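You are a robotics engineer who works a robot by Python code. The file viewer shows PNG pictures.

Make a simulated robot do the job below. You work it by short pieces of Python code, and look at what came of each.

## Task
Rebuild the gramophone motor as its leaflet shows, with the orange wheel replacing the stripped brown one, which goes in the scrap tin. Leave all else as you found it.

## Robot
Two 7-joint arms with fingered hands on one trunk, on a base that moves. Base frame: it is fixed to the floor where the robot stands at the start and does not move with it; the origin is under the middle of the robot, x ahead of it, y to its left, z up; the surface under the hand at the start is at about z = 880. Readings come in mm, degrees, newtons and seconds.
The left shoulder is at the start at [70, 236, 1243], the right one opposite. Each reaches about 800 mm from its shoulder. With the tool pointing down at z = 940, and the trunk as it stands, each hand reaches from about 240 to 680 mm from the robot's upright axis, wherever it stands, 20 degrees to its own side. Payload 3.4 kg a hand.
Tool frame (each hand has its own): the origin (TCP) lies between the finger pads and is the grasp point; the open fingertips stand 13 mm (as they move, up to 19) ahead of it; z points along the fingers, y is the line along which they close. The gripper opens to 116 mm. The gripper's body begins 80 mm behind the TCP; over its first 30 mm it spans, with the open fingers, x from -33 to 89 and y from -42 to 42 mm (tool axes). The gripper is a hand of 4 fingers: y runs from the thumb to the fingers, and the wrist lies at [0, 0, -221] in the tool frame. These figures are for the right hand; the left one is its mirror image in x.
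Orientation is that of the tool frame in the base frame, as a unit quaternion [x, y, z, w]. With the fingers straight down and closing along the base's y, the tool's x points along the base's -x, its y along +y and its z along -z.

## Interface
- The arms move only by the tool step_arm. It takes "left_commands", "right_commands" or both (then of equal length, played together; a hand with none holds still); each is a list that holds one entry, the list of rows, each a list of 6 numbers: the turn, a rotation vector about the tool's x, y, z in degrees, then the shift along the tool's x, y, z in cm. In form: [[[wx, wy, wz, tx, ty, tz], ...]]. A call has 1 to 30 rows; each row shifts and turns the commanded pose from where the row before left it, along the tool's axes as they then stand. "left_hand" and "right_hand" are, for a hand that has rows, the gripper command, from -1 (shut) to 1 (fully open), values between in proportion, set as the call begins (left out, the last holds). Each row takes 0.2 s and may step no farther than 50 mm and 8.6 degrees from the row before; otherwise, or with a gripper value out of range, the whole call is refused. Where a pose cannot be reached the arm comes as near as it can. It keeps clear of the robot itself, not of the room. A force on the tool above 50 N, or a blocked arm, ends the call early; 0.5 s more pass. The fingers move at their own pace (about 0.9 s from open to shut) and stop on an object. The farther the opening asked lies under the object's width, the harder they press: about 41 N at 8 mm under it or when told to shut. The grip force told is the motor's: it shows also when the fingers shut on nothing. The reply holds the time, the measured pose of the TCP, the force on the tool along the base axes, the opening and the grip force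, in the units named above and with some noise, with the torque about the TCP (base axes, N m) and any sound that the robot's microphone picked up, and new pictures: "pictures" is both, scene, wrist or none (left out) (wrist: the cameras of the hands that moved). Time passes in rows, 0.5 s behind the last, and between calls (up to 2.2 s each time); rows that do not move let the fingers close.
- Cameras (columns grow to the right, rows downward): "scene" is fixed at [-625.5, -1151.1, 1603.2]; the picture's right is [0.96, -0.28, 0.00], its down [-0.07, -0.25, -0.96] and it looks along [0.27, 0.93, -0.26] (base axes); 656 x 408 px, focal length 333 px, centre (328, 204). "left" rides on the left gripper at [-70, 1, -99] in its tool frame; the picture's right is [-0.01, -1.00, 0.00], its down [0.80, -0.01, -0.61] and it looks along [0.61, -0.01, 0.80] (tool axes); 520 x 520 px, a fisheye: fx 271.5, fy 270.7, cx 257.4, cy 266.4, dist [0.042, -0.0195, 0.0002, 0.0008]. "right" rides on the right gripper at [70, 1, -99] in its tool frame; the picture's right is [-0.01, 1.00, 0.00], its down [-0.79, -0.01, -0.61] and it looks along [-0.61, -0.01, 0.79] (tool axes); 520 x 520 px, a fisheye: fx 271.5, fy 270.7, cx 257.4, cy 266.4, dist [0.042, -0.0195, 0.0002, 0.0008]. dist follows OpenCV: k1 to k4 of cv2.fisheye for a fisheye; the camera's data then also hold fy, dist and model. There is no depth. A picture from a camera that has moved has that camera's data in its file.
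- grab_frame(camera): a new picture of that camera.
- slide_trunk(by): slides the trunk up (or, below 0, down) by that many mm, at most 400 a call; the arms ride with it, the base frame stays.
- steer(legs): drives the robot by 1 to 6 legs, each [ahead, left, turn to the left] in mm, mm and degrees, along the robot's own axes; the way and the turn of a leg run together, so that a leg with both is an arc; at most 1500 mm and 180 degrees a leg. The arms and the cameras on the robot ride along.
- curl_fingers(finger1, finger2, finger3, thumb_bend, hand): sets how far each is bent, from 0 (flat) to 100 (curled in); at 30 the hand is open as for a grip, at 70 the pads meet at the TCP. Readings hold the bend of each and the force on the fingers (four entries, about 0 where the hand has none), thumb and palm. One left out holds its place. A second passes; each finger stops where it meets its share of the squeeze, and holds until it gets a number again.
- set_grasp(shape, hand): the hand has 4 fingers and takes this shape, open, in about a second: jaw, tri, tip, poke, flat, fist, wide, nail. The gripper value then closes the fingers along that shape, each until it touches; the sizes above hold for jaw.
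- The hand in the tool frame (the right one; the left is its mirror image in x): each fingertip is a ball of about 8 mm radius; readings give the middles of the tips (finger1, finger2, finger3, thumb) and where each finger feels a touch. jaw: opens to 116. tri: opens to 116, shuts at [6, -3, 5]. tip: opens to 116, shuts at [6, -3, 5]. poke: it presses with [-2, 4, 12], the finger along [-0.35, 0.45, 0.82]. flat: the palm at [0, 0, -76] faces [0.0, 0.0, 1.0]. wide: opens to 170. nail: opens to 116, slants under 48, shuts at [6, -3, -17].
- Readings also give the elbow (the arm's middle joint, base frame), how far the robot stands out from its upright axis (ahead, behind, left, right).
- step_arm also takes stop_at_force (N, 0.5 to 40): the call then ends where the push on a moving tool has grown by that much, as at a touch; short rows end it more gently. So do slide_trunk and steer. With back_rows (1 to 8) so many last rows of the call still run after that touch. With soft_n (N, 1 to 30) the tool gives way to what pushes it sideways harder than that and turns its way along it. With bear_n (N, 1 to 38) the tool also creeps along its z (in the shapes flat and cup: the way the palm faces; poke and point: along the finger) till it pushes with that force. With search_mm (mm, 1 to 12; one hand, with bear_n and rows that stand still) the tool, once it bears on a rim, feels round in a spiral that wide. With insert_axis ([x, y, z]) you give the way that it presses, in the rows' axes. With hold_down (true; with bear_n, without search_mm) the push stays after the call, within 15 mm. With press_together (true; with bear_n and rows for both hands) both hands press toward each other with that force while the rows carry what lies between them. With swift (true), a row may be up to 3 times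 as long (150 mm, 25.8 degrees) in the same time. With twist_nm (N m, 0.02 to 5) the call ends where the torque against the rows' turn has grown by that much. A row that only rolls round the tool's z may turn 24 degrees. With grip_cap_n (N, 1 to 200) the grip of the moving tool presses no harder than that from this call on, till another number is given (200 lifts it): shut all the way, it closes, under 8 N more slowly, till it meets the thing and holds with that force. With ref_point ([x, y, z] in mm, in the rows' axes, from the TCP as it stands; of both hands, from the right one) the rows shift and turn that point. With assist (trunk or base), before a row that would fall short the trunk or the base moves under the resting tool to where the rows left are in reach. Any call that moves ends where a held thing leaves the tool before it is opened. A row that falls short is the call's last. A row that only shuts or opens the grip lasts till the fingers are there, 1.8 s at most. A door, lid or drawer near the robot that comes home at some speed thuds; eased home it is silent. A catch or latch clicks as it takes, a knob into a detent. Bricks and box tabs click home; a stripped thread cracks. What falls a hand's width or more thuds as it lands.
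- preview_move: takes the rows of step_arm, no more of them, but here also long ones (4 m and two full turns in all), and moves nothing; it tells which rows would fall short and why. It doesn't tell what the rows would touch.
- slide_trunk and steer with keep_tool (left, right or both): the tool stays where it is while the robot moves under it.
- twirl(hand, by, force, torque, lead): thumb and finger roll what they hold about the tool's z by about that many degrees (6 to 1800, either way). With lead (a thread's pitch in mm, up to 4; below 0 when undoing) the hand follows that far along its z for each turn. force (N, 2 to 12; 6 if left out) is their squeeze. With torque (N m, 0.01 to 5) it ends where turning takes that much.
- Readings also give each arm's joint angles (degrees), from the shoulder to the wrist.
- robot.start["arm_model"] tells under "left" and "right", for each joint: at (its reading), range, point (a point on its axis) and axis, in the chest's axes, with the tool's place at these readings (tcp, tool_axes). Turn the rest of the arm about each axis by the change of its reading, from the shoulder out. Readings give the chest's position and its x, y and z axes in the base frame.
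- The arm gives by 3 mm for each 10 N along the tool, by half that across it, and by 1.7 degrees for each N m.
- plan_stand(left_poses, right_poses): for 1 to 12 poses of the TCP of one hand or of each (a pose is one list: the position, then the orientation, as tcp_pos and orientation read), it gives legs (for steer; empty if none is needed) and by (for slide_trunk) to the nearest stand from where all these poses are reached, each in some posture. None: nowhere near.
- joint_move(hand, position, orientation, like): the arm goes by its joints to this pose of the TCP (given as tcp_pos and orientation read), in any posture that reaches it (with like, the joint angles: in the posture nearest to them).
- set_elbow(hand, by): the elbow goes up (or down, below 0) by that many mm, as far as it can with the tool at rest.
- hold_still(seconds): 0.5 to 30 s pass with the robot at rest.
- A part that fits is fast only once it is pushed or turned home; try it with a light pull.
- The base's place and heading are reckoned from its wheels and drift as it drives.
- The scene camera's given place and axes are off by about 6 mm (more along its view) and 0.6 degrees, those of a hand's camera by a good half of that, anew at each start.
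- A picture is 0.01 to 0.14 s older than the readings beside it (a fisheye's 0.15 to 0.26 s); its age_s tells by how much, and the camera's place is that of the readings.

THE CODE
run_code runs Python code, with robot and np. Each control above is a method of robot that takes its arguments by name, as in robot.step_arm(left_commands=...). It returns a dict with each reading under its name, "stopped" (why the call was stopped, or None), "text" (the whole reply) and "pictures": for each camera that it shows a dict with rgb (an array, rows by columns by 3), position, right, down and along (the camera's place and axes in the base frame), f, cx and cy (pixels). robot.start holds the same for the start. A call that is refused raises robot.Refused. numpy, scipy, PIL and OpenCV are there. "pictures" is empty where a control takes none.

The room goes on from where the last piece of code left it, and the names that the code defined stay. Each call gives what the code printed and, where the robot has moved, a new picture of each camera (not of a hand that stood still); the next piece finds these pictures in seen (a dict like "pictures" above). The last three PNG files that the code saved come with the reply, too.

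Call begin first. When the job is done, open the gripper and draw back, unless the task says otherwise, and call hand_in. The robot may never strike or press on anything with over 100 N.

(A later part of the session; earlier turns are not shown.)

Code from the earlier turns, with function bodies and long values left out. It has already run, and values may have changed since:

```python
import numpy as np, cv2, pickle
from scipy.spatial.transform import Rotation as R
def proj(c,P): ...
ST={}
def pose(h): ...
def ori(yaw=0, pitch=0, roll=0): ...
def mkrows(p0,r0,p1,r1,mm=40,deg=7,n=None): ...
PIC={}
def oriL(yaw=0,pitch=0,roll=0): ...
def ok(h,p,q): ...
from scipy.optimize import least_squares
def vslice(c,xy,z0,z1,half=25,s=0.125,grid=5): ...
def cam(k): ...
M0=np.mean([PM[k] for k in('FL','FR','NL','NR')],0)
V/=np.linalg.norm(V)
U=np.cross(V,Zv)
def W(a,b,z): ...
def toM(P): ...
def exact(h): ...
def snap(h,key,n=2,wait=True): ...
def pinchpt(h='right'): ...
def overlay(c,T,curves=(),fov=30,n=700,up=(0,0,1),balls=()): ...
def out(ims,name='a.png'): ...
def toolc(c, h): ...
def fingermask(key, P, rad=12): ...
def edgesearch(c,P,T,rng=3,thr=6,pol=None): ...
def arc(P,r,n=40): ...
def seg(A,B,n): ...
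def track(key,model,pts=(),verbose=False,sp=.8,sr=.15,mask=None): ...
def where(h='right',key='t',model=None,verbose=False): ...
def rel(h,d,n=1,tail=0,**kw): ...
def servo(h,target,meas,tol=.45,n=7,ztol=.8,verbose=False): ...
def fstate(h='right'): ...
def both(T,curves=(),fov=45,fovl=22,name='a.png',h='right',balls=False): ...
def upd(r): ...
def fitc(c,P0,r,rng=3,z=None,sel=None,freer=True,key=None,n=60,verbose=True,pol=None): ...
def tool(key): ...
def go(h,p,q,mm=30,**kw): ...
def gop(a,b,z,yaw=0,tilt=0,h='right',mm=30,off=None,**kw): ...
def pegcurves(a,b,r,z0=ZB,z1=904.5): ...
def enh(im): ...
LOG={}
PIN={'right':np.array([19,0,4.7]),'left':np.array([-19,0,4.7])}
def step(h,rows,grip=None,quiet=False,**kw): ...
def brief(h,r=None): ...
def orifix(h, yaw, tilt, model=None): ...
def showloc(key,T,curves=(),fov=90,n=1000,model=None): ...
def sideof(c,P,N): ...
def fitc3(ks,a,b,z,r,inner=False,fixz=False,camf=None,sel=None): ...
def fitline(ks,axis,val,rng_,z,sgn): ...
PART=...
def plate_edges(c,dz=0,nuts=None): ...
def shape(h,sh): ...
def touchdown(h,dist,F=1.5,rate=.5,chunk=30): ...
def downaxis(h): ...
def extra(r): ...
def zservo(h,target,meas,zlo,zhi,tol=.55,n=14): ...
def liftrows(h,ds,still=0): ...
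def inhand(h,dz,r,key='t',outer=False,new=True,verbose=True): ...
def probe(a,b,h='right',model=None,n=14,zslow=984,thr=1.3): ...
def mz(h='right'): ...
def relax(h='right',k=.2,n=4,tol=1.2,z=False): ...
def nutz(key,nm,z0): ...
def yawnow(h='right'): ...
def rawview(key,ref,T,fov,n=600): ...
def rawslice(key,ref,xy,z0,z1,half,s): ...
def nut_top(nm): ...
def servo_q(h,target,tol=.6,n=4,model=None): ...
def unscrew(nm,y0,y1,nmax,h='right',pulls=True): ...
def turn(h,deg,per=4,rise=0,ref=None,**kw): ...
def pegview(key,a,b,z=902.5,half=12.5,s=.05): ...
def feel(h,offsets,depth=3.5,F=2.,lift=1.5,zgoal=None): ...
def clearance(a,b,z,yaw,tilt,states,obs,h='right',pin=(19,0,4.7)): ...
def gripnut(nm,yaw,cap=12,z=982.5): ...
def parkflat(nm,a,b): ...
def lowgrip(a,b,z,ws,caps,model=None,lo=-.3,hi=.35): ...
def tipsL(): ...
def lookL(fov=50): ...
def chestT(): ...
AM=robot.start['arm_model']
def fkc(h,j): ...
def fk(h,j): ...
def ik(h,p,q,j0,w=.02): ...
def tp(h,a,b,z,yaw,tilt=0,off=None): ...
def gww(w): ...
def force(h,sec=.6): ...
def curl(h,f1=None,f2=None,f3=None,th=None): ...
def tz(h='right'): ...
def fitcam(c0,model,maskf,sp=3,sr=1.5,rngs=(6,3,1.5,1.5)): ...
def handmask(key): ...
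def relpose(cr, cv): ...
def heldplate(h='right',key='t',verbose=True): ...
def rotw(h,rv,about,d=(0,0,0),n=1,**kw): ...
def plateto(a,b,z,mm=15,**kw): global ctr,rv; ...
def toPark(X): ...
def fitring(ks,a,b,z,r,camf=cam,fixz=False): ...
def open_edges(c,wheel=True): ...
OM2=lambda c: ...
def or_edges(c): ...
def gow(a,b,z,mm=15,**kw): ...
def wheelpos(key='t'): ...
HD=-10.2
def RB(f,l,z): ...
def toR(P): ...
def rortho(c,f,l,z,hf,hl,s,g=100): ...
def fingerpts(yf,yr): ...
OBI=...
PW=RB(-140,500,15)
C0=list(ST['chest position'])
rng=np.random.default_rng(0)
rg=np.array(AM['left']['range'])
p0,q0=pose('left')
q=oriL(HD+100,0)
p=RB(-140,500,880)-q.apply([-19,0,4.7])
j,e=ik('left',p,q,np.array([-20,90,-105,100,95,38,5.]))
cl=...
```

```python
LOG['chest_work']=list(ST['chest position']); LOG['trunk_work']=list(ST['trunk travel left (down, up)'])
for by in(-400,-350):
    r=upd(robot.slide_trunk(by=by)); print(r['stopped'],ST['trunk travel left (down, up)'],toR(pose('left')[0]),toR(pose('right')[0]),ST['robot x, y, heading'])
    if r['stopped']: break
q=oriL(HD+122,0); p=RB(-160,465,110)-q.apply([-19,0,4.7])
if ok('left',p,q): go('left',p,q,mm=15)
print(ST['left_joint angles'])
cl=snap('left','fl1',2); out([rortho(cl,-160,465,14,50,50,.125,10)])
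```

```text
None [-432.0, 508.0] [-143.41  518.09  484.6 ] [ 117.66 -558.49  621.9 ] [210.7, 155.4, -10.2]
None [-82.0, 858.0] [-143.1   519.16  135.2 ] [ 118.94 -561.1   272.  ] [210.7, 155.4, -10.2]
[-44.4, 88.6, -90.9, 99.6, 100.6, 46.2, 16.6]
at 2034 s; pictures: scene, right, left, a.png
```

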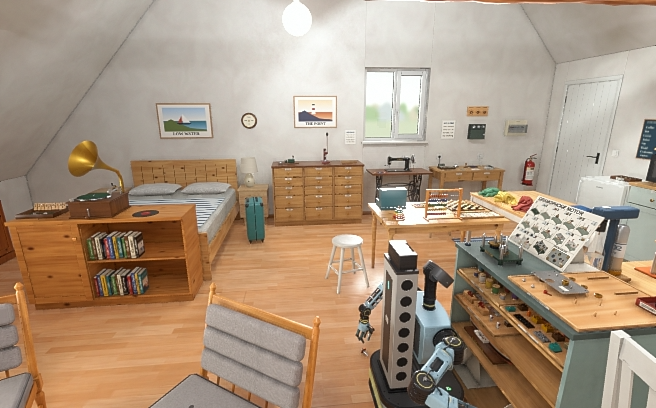

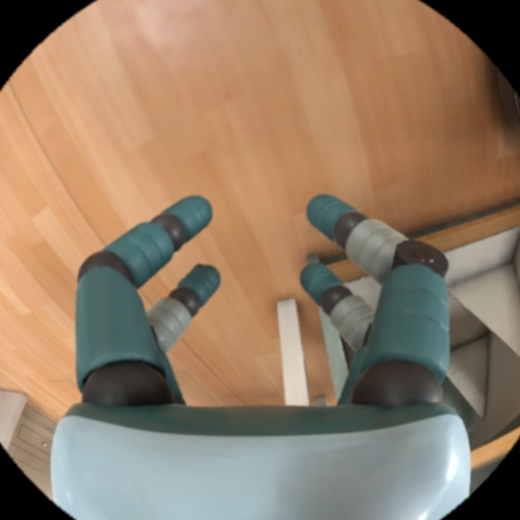

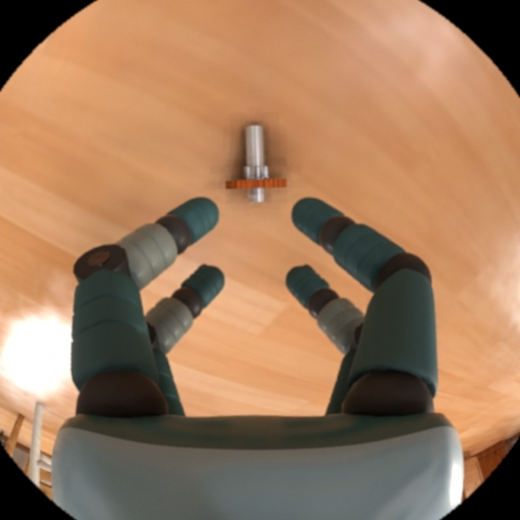

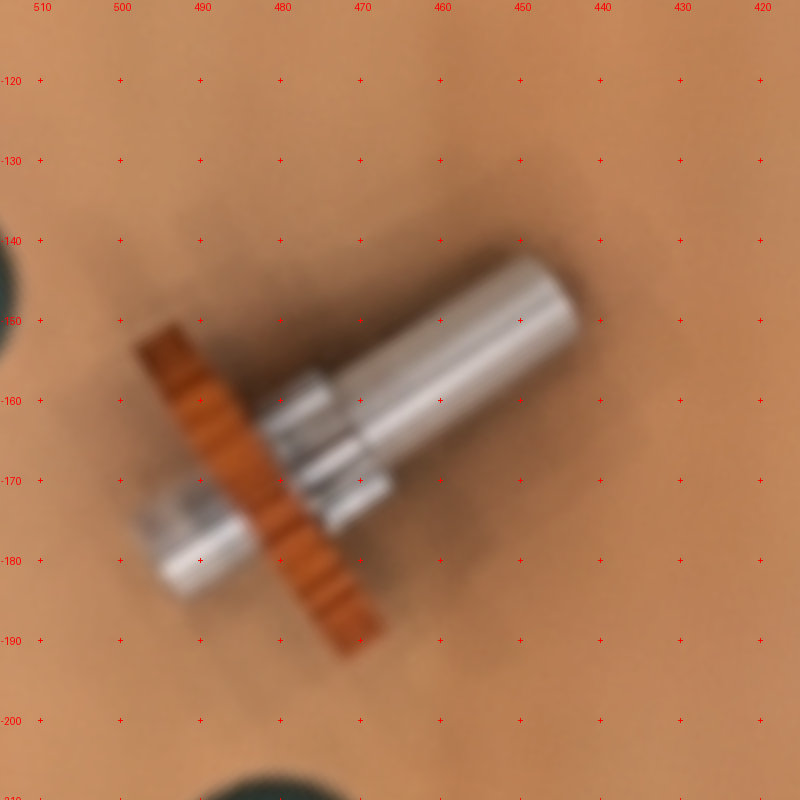

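```python
AL=np.radians(21.6)
def wframe(x):
    hd=np.radians(HD+x[2]); d=np.array([np.cos(hd)*np.cos(AL),np.sin(hd)*np.cos(AL),np.sin(AL)]); return RB(x[0],x[1],13.6)-21*d,d
def wheel_sil(O,d,c):
    # silhouette of the wheel with its long end at O and axis d
    Ps=[];Ts=[]
    for s0,s1,r,n in((2,29,6.3,14),(49,57,6.3,5),(42,46,22.2,3)):
        for s in np.linspace(s0,s1,n):
            C=O+s*d; v=C-c['position']; sd=np.cross(d,v); sd/=np.linalg.norm(sd)
            for sg in(1,-1): Ps.append(C+sg*r*sd); Ts.append(d)
    for s,r,sg in((0,6.3,-1),(41,22,-1),(47,22,1),(59,6.3,1)):
        C=O+s*d; v=C-c['position']; sd=np.cross(d,v); sd/=np.linalg.norm(sd); up=np.cross(sd,d); up*=np.sign(up@-v)
        k=1 if sg*(d@v)>0 else -1
        for t in(np.radians([-35,-17,0,17,35]) if r<10 else np.radians([-65,-55,-45,-35,35,45,55,65])):
            Ps.append(C+r*(np.sin(t)*sd+k*np.cos(t)*up)); Ts.append(np.cos(t)*sd-k*np.sin(t)*up)
    return np.array(Ps),np.array(Ts)
def fitfloor(key,x):
    c=cam(key); x=np.array(x,float)
    for rg_ in(5,2.5,1.5):
        P,T=wheel_sil(*wframe(x),c); m=fingermask(key,P,10); e,n,g=edgesearch(c,P,T,rg_); g&=m
        s_=least_squares(lambda x:((proj(c,wheel_sil(*wframe(x),c)[0])-e)*n).sum(1)[g],x,loss='cauchy',f_scale=.5); x=s_.x
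    print('fit',x,g.sum(),'%.2f'%np.median(abs(s_.fun))); return x
XW=fitfloor('fl1',[-158.2,461.9,123.6])
PIN['left']=np.array([-19,0,4.7])
step('left',[[0]*6],quiet=True,grip_cap_n=22); curl('left',60,27,27,60); upd(robot.hold_still(seconds=.6)); fstate('left')
def gof(x,z,mm=12,**kw): q=oriL(HD+x[2],0); return go('left',RB(x[0],x[1],z)-q.apply(PIN['left']),q,mm,**kw)
gof(XW,50); snap('left','fl2',2); XW=fitfloor('fl2',XW); p,q=exact('left'); print(toR(p+q.apply(PIN['left'])))
out([overlay(cam(k),RB(XW[0],XW[1],18),[wheel_sil(*wframe(XW),cam(k))[0]],f,700) for k,f in(('fl1',30),('fl2',42))])
```

```text
fit [-157.8   462.76  124.  ] 65 0.27
  w 30.4 g 0.0 ff [0.0, 0.0, 0.1, 0.0, 0.1, 0.0] tips [[-18.7, 22.0, 4.7], [19.0, 64.3, 4.8], [18.6, -62.7, 4.9], [-19.2, -22.9, 4.9]] {}
fit [-157.95  464.21  123.54] 53 0.21
[-157.4   463.66   49.81]
at 2039 s; pictures: scene, left, a.png
```

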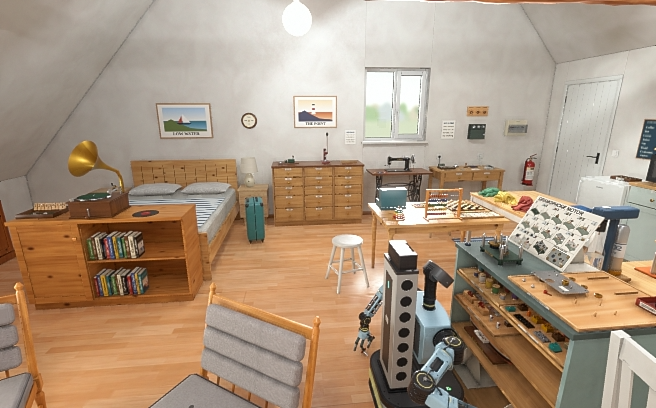

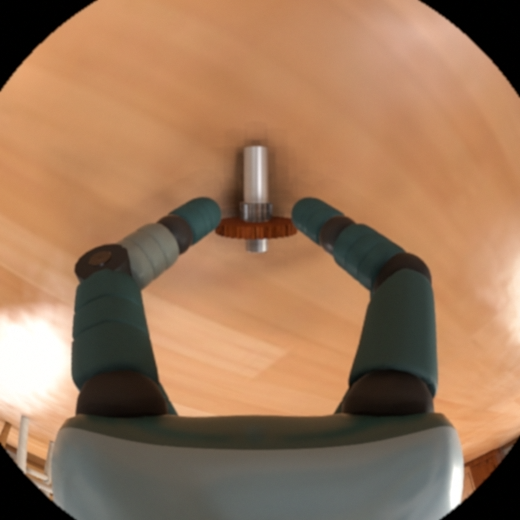

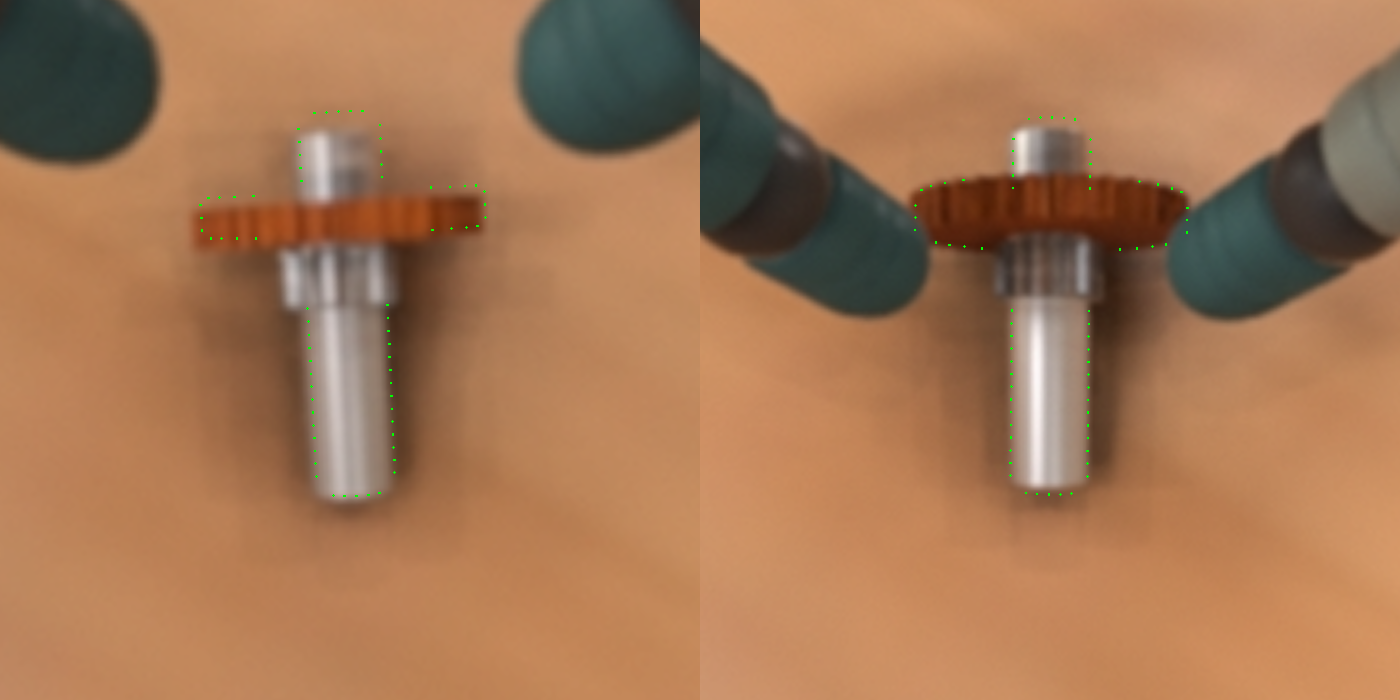

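```python
def pinR(h='left'): p,q=exact(h); return toR(p+q.apply(PIN[h]))
r=gof(XW,18,mm=5,stop_at_force=2); snap('left','fl3',2); XW=fitfloor('fl3',XW); e=RB(XW[0],XW[1],0)-RB(*pinR()); print(toM(e+M0))
rel('left',(e@U,e@V,0))
hit=touchdown('left',14,F=1.5,rate=.6); zt=pinR()[2]; print(hit,pinR())
rel('left',(0,0,4.6),2); snap('left','fl4',2); XW=fitfloor('fl4',XW); print(pinR())
e=RB(XW[0],XW[1],0)-RB(*pinR()); print((e@U,e@V))
if np.hypot(e[0],e[1])>.8: rel('left',(.8*e@U,.8*e@V,0))
curl('left',64,None,None,64); fstate('left')
c=snap('left','fl5',1); out([overlay(c,RB(XW[0],XW[1],18),[wheel_sil(*wframe(XW),c)[0]],50,700)])
```

```text
fit [-157.85  464.37  123.71] 37 0.17
[ -0.67  -1.14 -15.98]
  STOP: stopped in row 17 (left hand): the force on the tool changed by as much as was asked; the commanded pose now l
True [-159.21  462.5    10.17]
fit [-157.35  462.85  124.57] 52 0.22
[-158.2   462.58   13.31]
(np.float64(0.8471669078663848), np.float64(0.27559038957019016))
  w 18.8 g 0.2 ff [0.0, 0.1, 0.1, 0.0, 0.0, 0.1] tips [[-18.9, 17.5, 4.2], [19.2, 69.7, 3.9], [19.0, -67.9, 4.3], [-19.0, -17.3, 3.8]] {}
at 2049 s; pictures: scene, left, a.png
```

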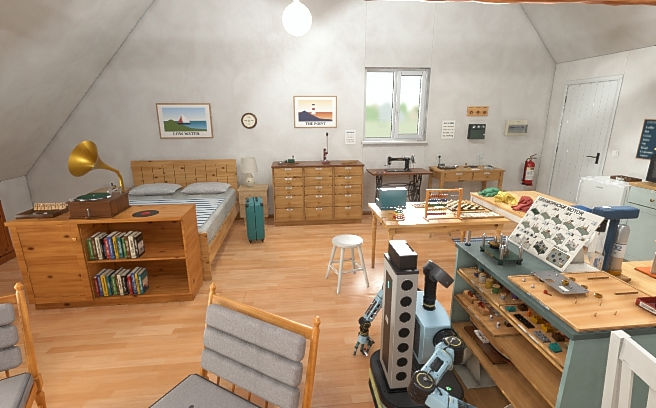

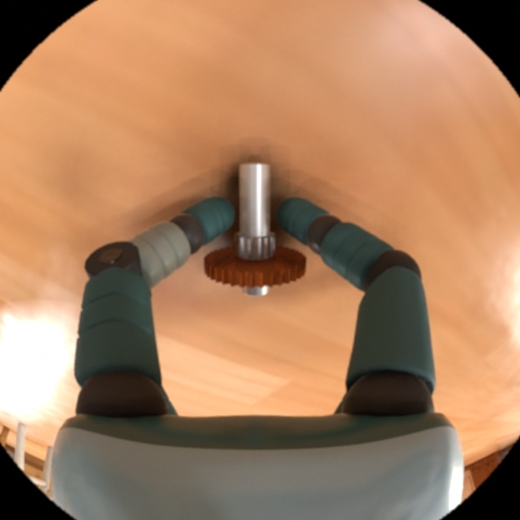

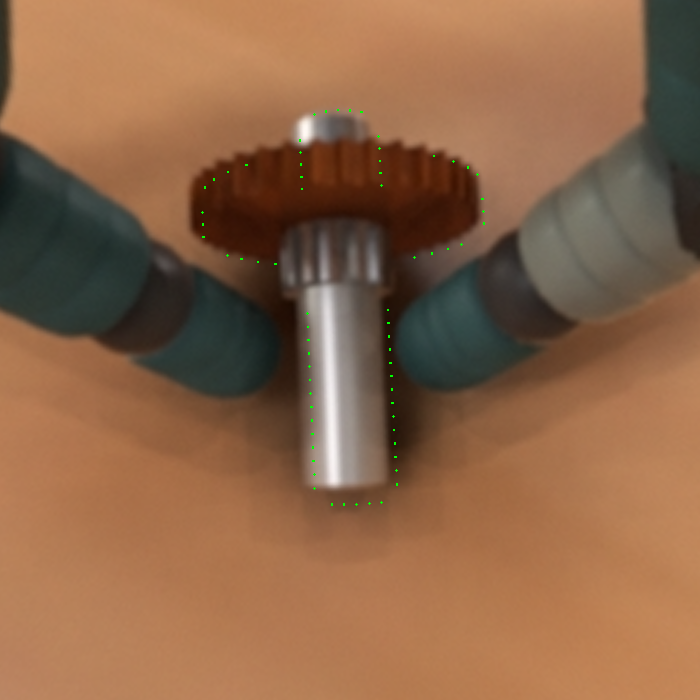

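```python
curl('left',67,None,None,67); print(ST['left_bend'],force('left')); fstate('left')
curl('left',70,None,None,70); print(ST['left_bend'],force('left')); fstate('left')
ff=ST['left_finger forces']
if min(ff[0],ff[4])>4:
    rel('left',(0,0,6),2); print(force('left',1)); fstate('left')
    rel('left',(0,0,12),2); print(force('left',3)); fstate('left')
c=snap('left','fl6',2); out([overlay(c,RB(XW[0],XW[1],36),(),50,700)])
```

```text
[67.0, 27.0, 28.0, 66.0] [-0.18 -0.01 -0.07]
  w 10.2 g 2.0 ff [1.9, 0.1, 0.1, 0.0, 1.9, 0.0] tips [[-18.9, 13.1, 5.0], [19.2, 69.7, 3.9], [19.0, -67.9, 4.3], [-19.1, -12.0, 2.1]] {'left_touch': [[-18.3, 6.0, 3.6], None, None, [-19.1, -5.9, 2.9]]}
[66.0, 27.0, 28.0, 70.0] [-0.55 -0.83  3.34]
  w 8.1 g 7.3 ff [6.0, 0.0, 0.0, 0.0, 7.2, 0.1] tips [[-19.0, 12.5, 6.5], [19.2, 69.7, 3.9], [19.0, -67.9, 4.3], [-18.9, -9.6, 7.0]] {'left_touch': [[-19.1, 7.0, 7.1], None, None, [-18.5, -5.4, 7.0]]}
[-0.03  0.31 -0.36]
  w 8.3 g 6.2 ff [5.9, 0.0, 0.0, 0.0, 5.8, 0.1] tips [[-19.0, 12.5, 6.5], [19.2, 69.7, 3.9], [19.0, -67.9, 4.3], [-18.9, -9.6, 7.0]] {'left_touch': [[-18.3, 8.1, 7.6], None, None, [-19.4, -4.6, 6.7]]}
[-0.07  0.17 -0.46]
  w 8.3 g 5.8 ff [5.9, 0.0, 0.1, 0.1, 5.9, 0.0] tips [[-19.0, 12.5, 6.5], [19.2, 69.7, 3.9], [19.0, -67.9, 4.3], [-18.9, -9.6, 7.0]] {'left_touch': [[-17.9, 6.4, 6.5], None, None, [-19.3, -5.3, 6.8]]}
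at 2059 s; pictures: scene, left, a.png
```

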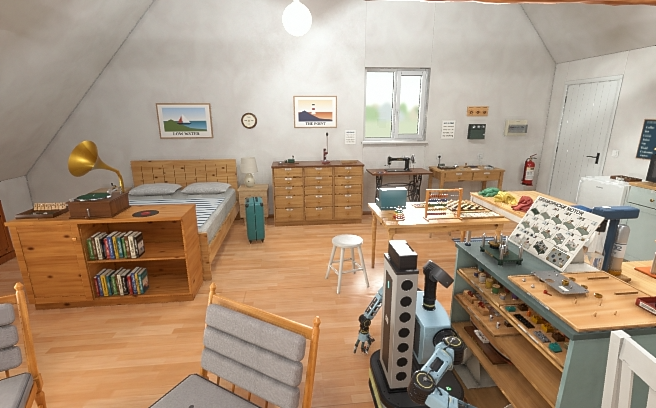

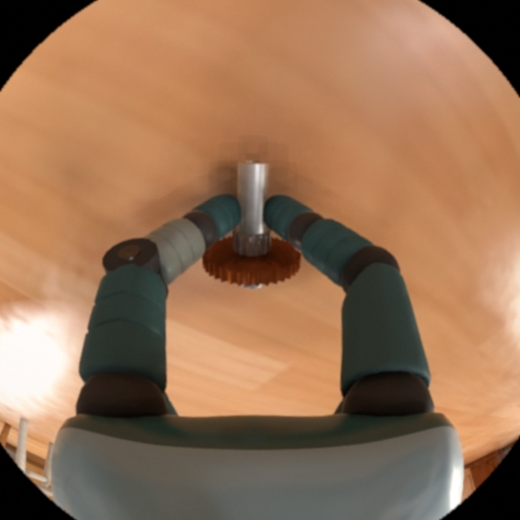

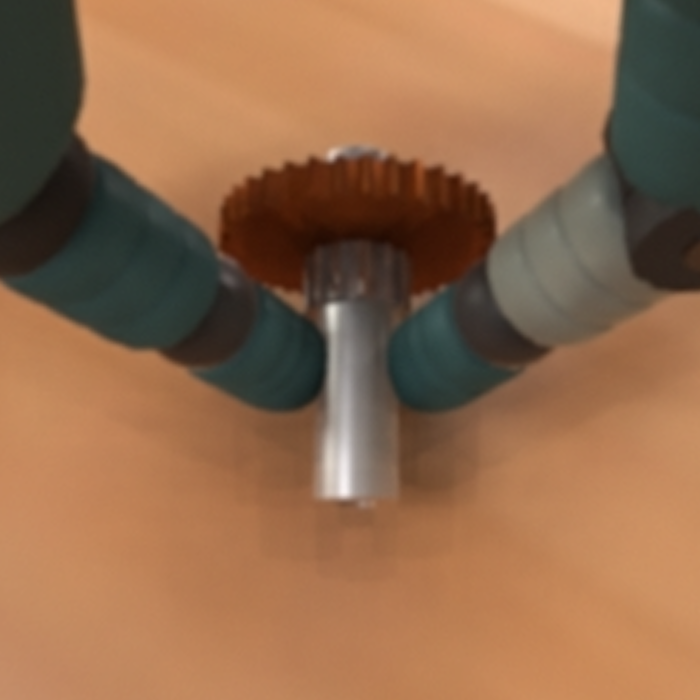

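```python
for i in range(5):
    force('left',5); print([t for t in ST['left_touch'] if t],ST['left_fingertips'][0],ST['left_fingertips'][3],ST['left_finger forces'][0])
c=snap('left','fl7',2)
def crop(k,x0=180,x1=330,y0=140,y1=310,s=4): return cv2.resize(PIC[k]['rgb'][y0:y1,x0:x1],None,fx=s,fy=s,interpolation=cv2.INTER_CUBIC)
out([crop('fl6'),crop('fl7'),np.clip(128+2*(crop('fl7').astype(int)-crop('fl6')),0,255).astype(np.uint8)])
```

```text
[[-18.1, 6.7, 7.2], [-18.8, -5.1, 7.0]] [-19.0, 12.5, 6.5] [-18.9, -9.6, 7.0] 5.8
[[-17.7, 6.3, 6.9], [-19.1, -4.8, 6.6]] [-19.0, 12.5, 6.5] [-18.9, -9.6, 7.0] 5.8
[[-18.2, 6.5, 7.2], [-19.0, -5.6, 6.9]] [-19.0, 12.5, 6.5] [-18.9, -9.6, 7.0] 5.8
[[-17.6, 6.7, 6.6], [-19.3, -5.5, 6.7]] [-19.0, 12.5, 6.5] [-18.9, -9.6, 7.0] 5.8
[[-17.3, 6.8, 6.9], [-19.3, -4.8, 7.2]] [-19.0, 12.5, 6.5] [-18.9, -9.6, 7.0] 5.8
at 2084 s; pictures: scene, a.png
```

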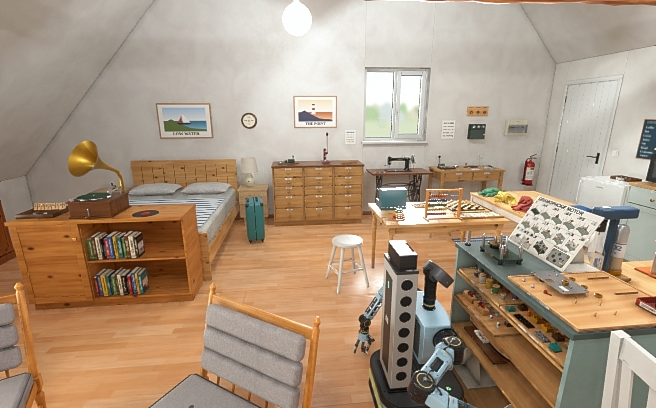

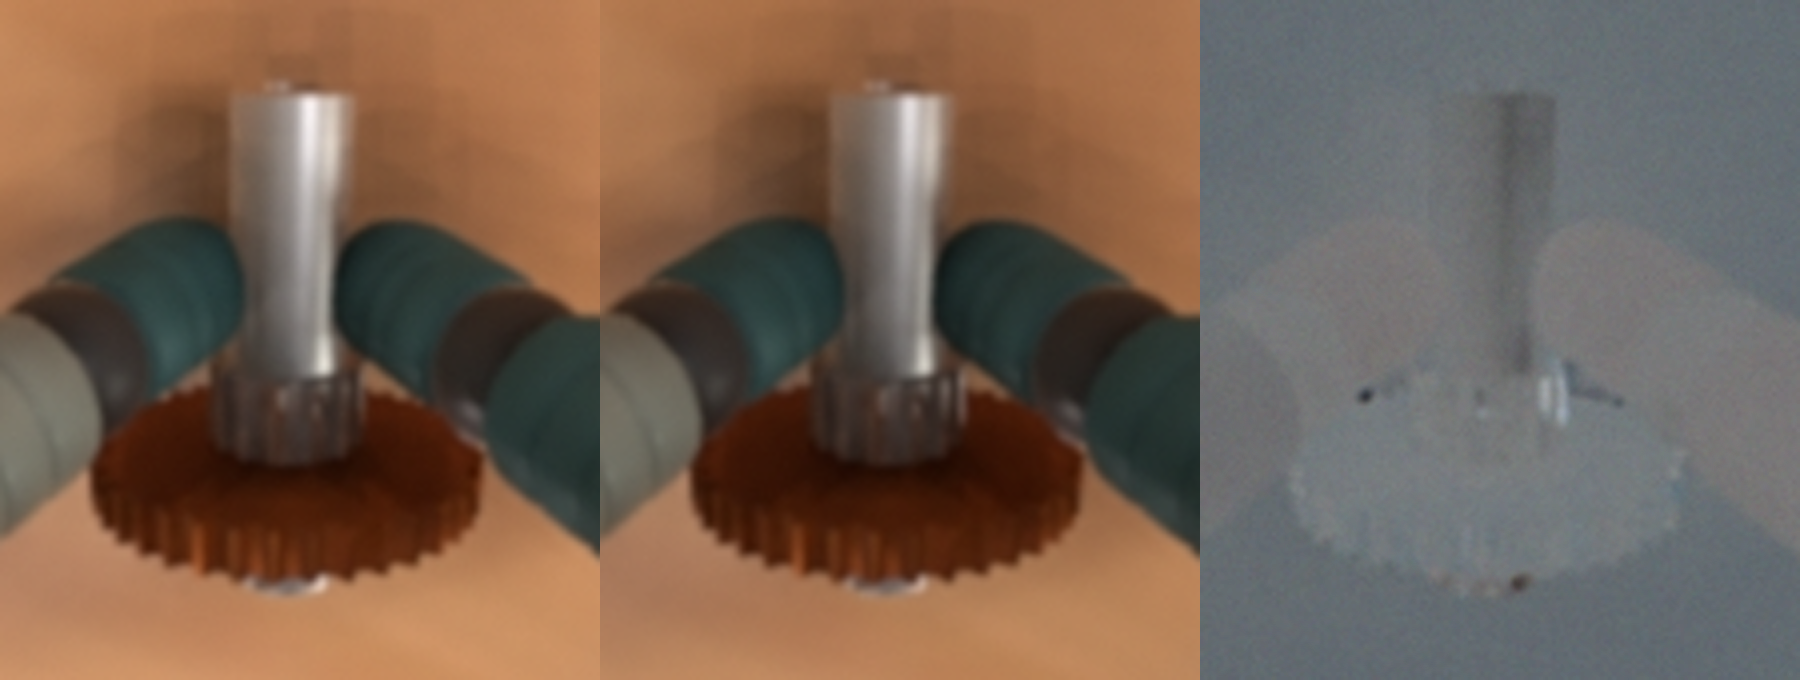

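```python
def wheel_sil(O,d,c,s_lo=.8,s_hi=57.8):
    Ps=[];Ts=[]
    for s0,s1,r,n in((2.5,13,6.3,8),(42,46,22.3,3),(32.5,39,8.5,3)):
        for s in np.linspace(s0,s1,n):
            C=O+s*d; v=C-c['position']; sd=np.cross(d,v); sd/=np.linalg.norm(sd)
            for sg in(1,-1): Ps.append(C+sg*r*sd); Ts.append(d)
    for s,r,sg,ts in((s_lo,6.2,-1,[-40,-20,0,20,40]),(47,22,1,[-70,-60,-50,-40,-30,-22,22,30,40,50,60,70]),(41,22,-1,[-70,-60,-50,-40,40,50,60,70])):
        C=O+s*d; v=C-c['position']; sd=np.cross(d,v); sd/=np.linalg.norm(sd); up=np.cross(sd,d); up*=np.sign(up@-v)
        k=1 if sg*(d@v)>0 else -1
        for t in np.radians(ts):
            Ps.append(C+r*(np.sin(t)*sd+k*np.cos(t)*up)); Ts.append(np.cos(t)*sd-k*np.sin(t)*up)
    # near rims: pinion's lower edge and the disc's lower edge
    for s,r,ts in((31,8.5,[-40,-20,0,20,40]),(41,22,[-50,-35,-20,0,20,35,50])):
        C=O+s*d; v=C-c['position']; sd=np.cross(d,v); sd/=np.linalg.norm(sd); up=np.cross(sd,d); up*=np.sign(up@-v)
        for t in np.radians(ts): Ps.append(C+r*(np.sin(t)*sd+np.cos(t)*up)); Ts.append(np.cos(t)*sd-np.sin(t)*up)
    return np.array(Ps),np.array(Ts)
def wtool(x):
    # x: axis point at s=21 in the tool frame, then pitch and side angles
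    a,b=np.radians(x[3:5]); d=np.array([np.cos(a)*np.cos(b),np.sin(b),-np.sin(a)*np.cos(b)]); return x[:3]-21*d,d
def fithand(key,x):
    c=cam(key); p,q=tool(key); x=np.array(x,float); x0=x.copy()
    def sil(x): O,d=wtool(x); return wheel_sil(p+q.apply(O),q.apply(d),c)
    for rg_ in(5,2.5,1.5,1.5):
        P,T=sil(x); e,n,g=edgesearch(c,P,T,rg_); g&=fingermask(key,P,8)
        s_=least_squares(lambda x:np.r_[((proj(c,sil(x)[0])-e)*n).sum(1)[g],(x[2]-6.8)*1.0],x,loss='cauchy',f_scale=.5); x=s_.x
    print('inhand',x,g.sum(),'%.2f'%np.median(abs(s_.fun))); return x,sil(x)[0]
XH,P=fithand('fl7',[-18.5,1,6.8,14,0])
out([overlay(cam('fl7'),P.mean(0),[P],45,800)])
rel('left',(0,0,90),6)
for by in(375,353):
    r=upd(robot.slide_trunk(by=by)); print(r['stopped'],ST['trunk travel left (down, up)'],ST['chest position'],tz('left'))
    if r['stopped']: break
print(LOG['chest_work'],LOG['trunk_work'],toR(pose('left')[0]),ST['left_joint angles'])
```

```text
inhand [-17.56   1.23  10.7   14.13  -0.79] 35 0.26
None [-456.0, 484.0] [214.7, 158.5, 946.9] [7.3, 6.7]
None [-809.0, 131.0] [213.6, 160.0, 1303.0] [7.3, 6.5]
[214.9, 159.6, 1325.4] [-832.0, 108.0] [-170.49  479.99  852.1 ] [-45.3, 89.9, -91.1, 101.7, 101.3, 47.5, 17.3]
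at 2096 s; pictures: scene, right, left, a.png
```

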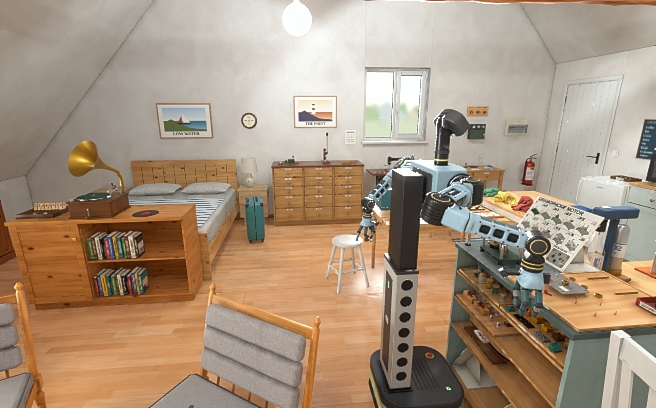

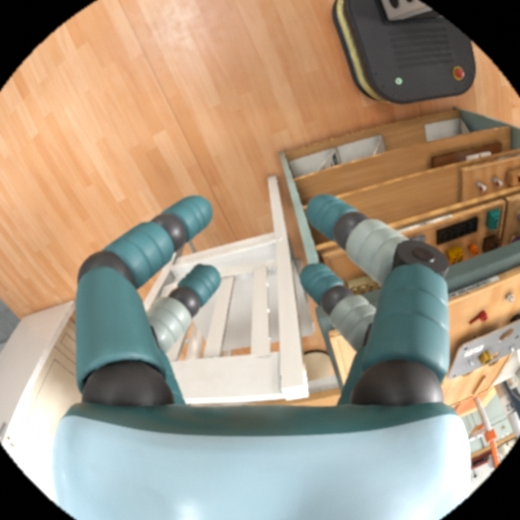

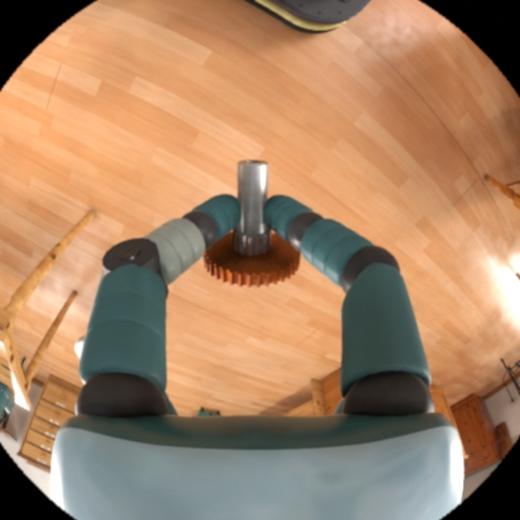

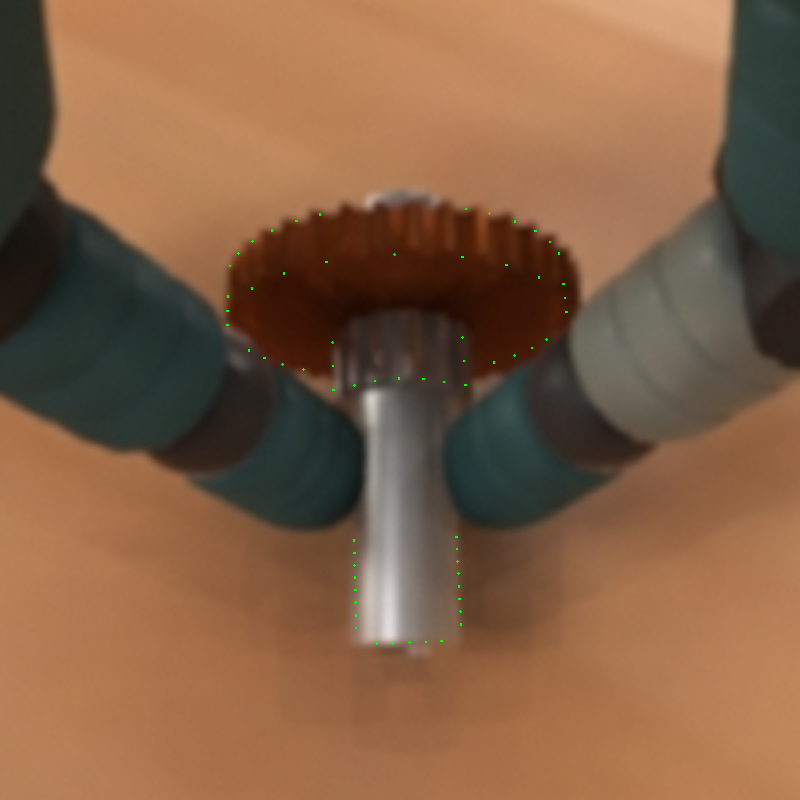

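```python
def prevpath(h,poses,mm=90,deg=15):
    p0,r0=pose(h); rows=[]
    for p,q in poses:
        rr=mkrows(p0,r0,np.array(p,float),q,mm,deg); rows+=rr; p0,r0=np.array(p,float),q
    t=robot.preview_move(**{h+'_commands':[rows]})['text']; return len(rows),t.split('\n')[0][:260]
def rp(f,l,z,y,t): q=oriL(HD+y,t); return RB(f,l,z)-q.apply(PIN['left']),q
def simpath(h,poses,j,n=6):
    p0,r0=pose(h); j=np.array(j,float)
    for p,q in poses:
        for s in np.linspace(0,1,n+1)[1:]:
            j,e=ik(h,p0+(p-p0)*s,r0*R.from_rotvec((r0.inv()*q).as_rotvec()*s),j)
        print('    ',j,e); p0,r0=p,q
end=[tp('left',-40,60,1040,-22,77),tp('left',-7.65,-1.8,1030,-16,77),tp('left',-7.65,-1.8,962,-16,77)]
PA=[rp(-40,620,870,100,30),rp(220,720,930,65,60),rp(450,600,1000,25,77),rp(480,350,1030,-10,77)]+end
PB=[rp(60,560,850,80,0),rp(280,520,930,30,10),rp(430,420,1000,-5,40),rp(470,280,1030,-20,70)]+end
for P_ in(PA,PB):
    print(prevpath('left',P_)); simpath('left',P_,ST['left_joint angles'])
```

```text
(18, 'left hand would fall short: row 5, 6, 7, 16 (row 5: joint 1, 5 at its end (1 is at the shoulder); short by 13.0 mm and 2.0 degrees; another posture of the arm reaches the last pose; with assist the robot looks for a place from which the rows are in reach)')
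     [-46. 110. -72. 111. 153.  38. -40.] 0.0
     [  46.  107. -112.  104.  164.   50. -118.] 0.1
     [  52.   97. -102.  104.  131.   46. -121.] 0.0
     [  53.   94.  -98.  124.  117.   36. -132.] 0.0
     [  47.   68. -103.  143.  132.   60. -169.] 0.0
     [  55.   44. -107.  133.  144.   78. -172.] 0.0
     [  49.   41. -111.  121.  136.   75. -164.] 0.0
(18, 'left hand would fall short: row 16 (row 16: joint 4 at its end (1 is at the shoulder); short by 46.0 mm and 2.0 degrees; another posture of the arm reaches the last pose; with assist the robot looks for a place from which the rows are in reach)')
     [-47. 115. -60. 102.  73.  20.  21.] 0.0
     [-42. 143. -40. 114.  66.   9.   3.] 0.0
     [ -3. 114. -37. 124.  29. -14. -12.] 0.0
     [ 27.  92. -68. 130. -47. -26.  31.] 0.0
     [ 21.  68. -77. 143. -48. -53.   3.] 0.0
     [ 23.  45. -77. 133. -42. -65.  -9.] 0.0
     [ 20.  43. -80. 121. -53. -60.   2.] 0.0
at 2096 s; pictures: scene
```

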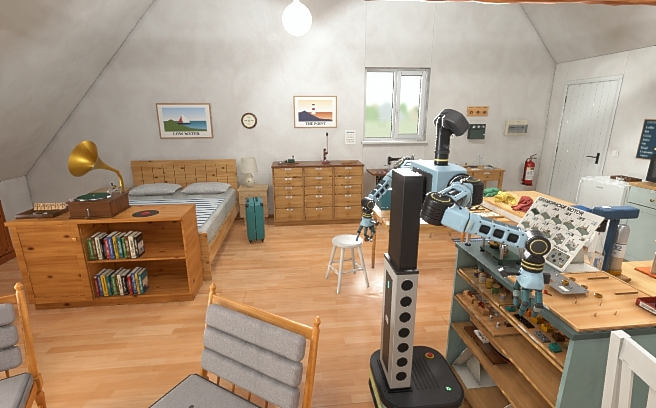

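```python
PB=[rp(60,560,850,80,0),rp(280,520,930,30,10),rp(440,430,1000,-5,40),rp(500,300,1040,-22,70),tp('left',25,110,1040,-24,77),tp('left',0,20,1035,-18,77),tp('left',-7.65,-1.8,1030,-16,77)]
n,t=prevpath('left',PB+[tp('left',-7.65,-1.8,962,-16,77)]); print(n,t)
if t.startswith('every'):
    for p,q in PB:
        r=go('left',p,q,mm=18,deg=4); T_=[x for x in ST.get('left_touch') or [] if x]; print(pinchpt('left').round(),ST['left_joint angles'],T_)
        if r['stopped'] or len(T_)<2 or max(x[2] for x in T_)>9: break
c=snap('left','t',2); XH,P=fithand('t',XH); out([overlay(c,W(*PART['wheel'],990),[P],70,900)])
```

```text
20 every row is in reach
[-383.  498.  850.] [-42.3, 114.4, -63.5, 101.7, 68.6, 19.1, 23.5] [[-18.8, 7.7, 6.7], [-19.6, -5.4, 7.1]]
[-164.  460.  931.] [-39.6, 142.2, -40.8, 114.6, 61.6, 8.1, 5.9] [[-18.9, 7.3, 7.4], [-18.9, -5.2, 7.2]]
[  -5.  374. 1002.] [-2.3, 115.6, -37.2, 122.1, 31.3, -11.9, -14.2] [[-19.4, 7.6, 7.0], [-18.6, -4.4, 6.7]]
[  61.  243. 1036.] [45.7, 91.7, -81.6, 124.0, -52.5, -17.6, 38.2] [[-18.7, 6.8, 7.2], [-18.6, -4.6, 7.1]]
[  26.  110. 1042.] [40.3, 77.3, -84.0, 135.7, -43.6, -38.9, 16.1] [[-19.1, 6.4, 6.3], [-18.6, -4.7, 6.6]]
[   1.   17. 1035.] [38.4, 53.8, -89.8, 136.0, -39.7, -65.1, 0.9] [[-19.5, 6.5, 6.9], [-18.0, -5.1, 7.1]]
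[  -7.   -0. 1030.] [36.4, 47.2, -90.4, 134.3, -40.9, -71.3, -2.0] [[-19.3, 7.4, 7.0], [-19.5, -4.8, 6.7]]
inhand [-18.85   1.87   8.7   12.86  -0.24] 22 0.32
at 2115 s; pictures: scene, left, a.png
```

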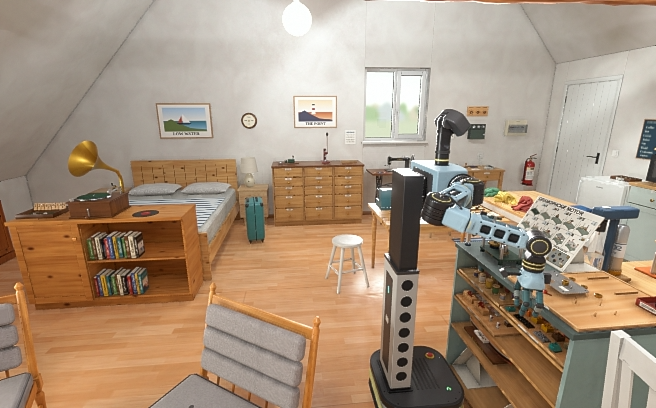

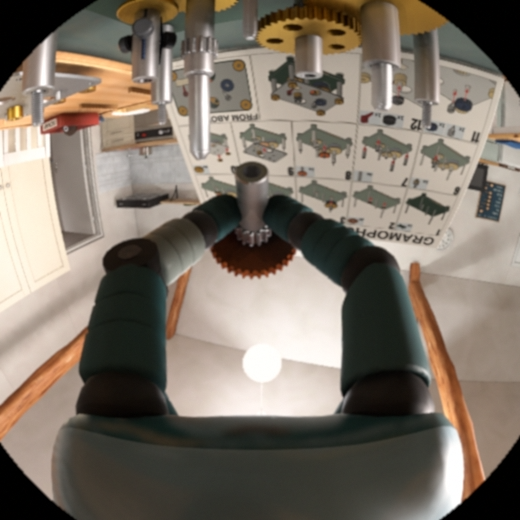

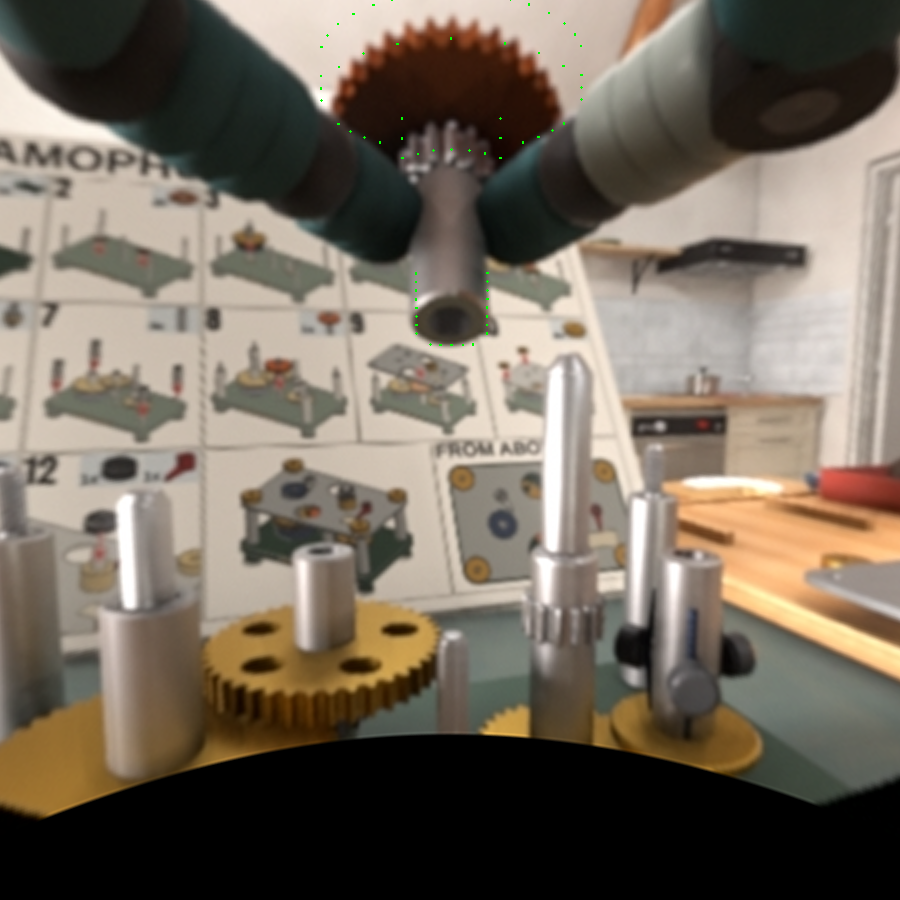

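```python
shape('right','wide'); PIN['right']=np.array([19,0,4.7])
q=ori(HD-20,0)
for p,q in[(RB(230,-520,1060),q),tp('right',-100,-450,1080,0,0),tp('right',-60,-280,1070,55,20),tp('right',-42,-170,1005,74,56)]:
    if not ok('right',p,q): break
    go('right',p,q,mm=25)
print(ST['right_joint angles'],pinchpt(),tz('left'))
def sideR(z0,z1,xy=None,half=45,s=.12):
    cr=snap('right','tr',2); Pp=pinchpt('left') if xy is None else xy
    return vslice(cr,W(Pp[0],Pp[1],0)[:2],z0,z1,half=half,s=s,grid=10)
cl=snap('left','t',1); out([sideR(985,1075),cv2.resize(overlay(cl,W(*PART['wheel'],1020),(),50,750),(750,750))])
```

```text
[60.1, 77.5, -91.2, 126.5, -67.2, 21.9, 33.6] [ -41.92 -169.21 1002.65] [7.3, 6.2]
at 2126 s; pictures: scene, right, a.png
```

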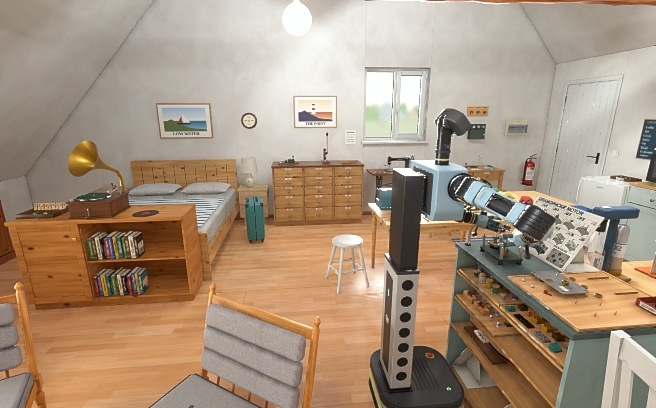

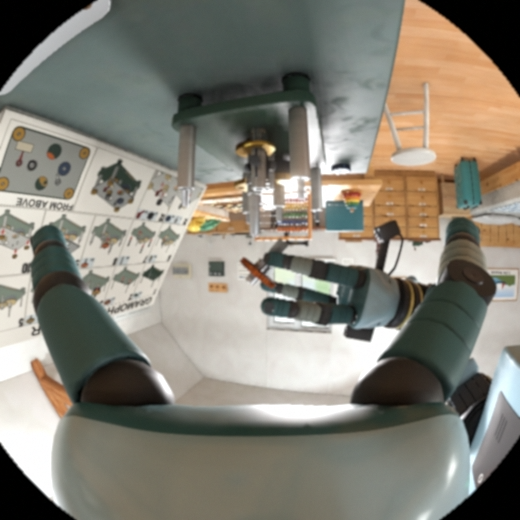

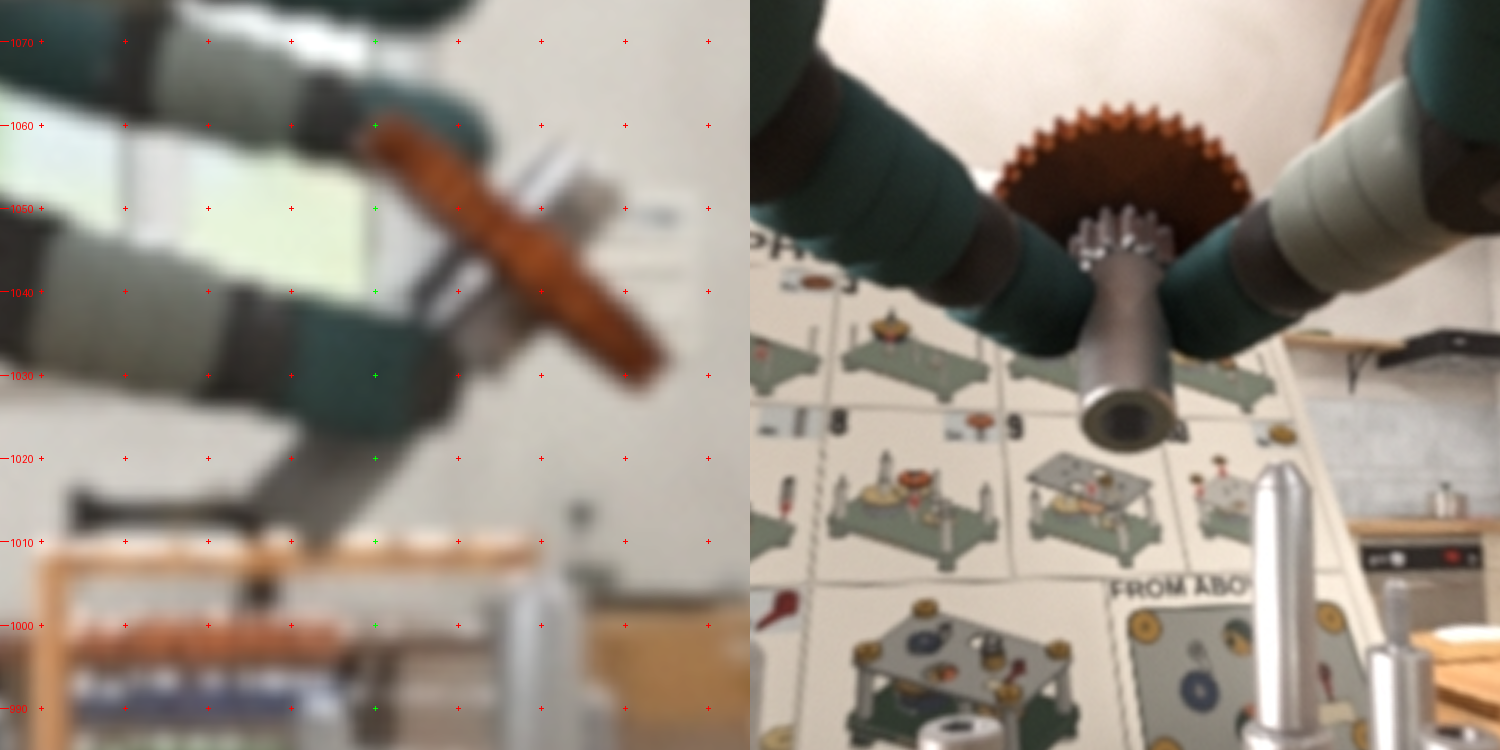

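```python
PIN['left']=np.array([-19,1.2,6.8]); HH=np.array([np.cos(np.radians(-16)),np.sin(np.radians(-16))]); LL=np.array([-HH[1],HH[0]]); SP=np.array(PART['collar'])
print([ (d,)+tuple(map(str,clearance(*(SP+d*HH),1003,-16,77,[(12,70)],{k:v for k,v in OBI.items() if k!='spindle'}))) for d in(28,11)])
gop(*(SP+29*HH),1032,-16,77,h='left',mm=8)
r=gop(*(SP+29*HH),1004,-16,77,h='left',mm=4,stop_at_force=1.5); print(pinchpt('left'),SP+29*HH,force('left'),tz('left'))
cl=snap('left','t',1); out([sideR(965,1055),overlay(cl,W(*pinchpt('left'))-[0,0,8],(),45,750)])
```

```text
[(28, '24.2', 'barrel'), (11, '21.4', 'stNR')]
[  29.65  -37.99 1004.63] [ 30.88 -39.09] [ 0.21  0.36 -0.57] [6.3, 6.6]
at 2132 s; pictures: scene, left, a.png
```

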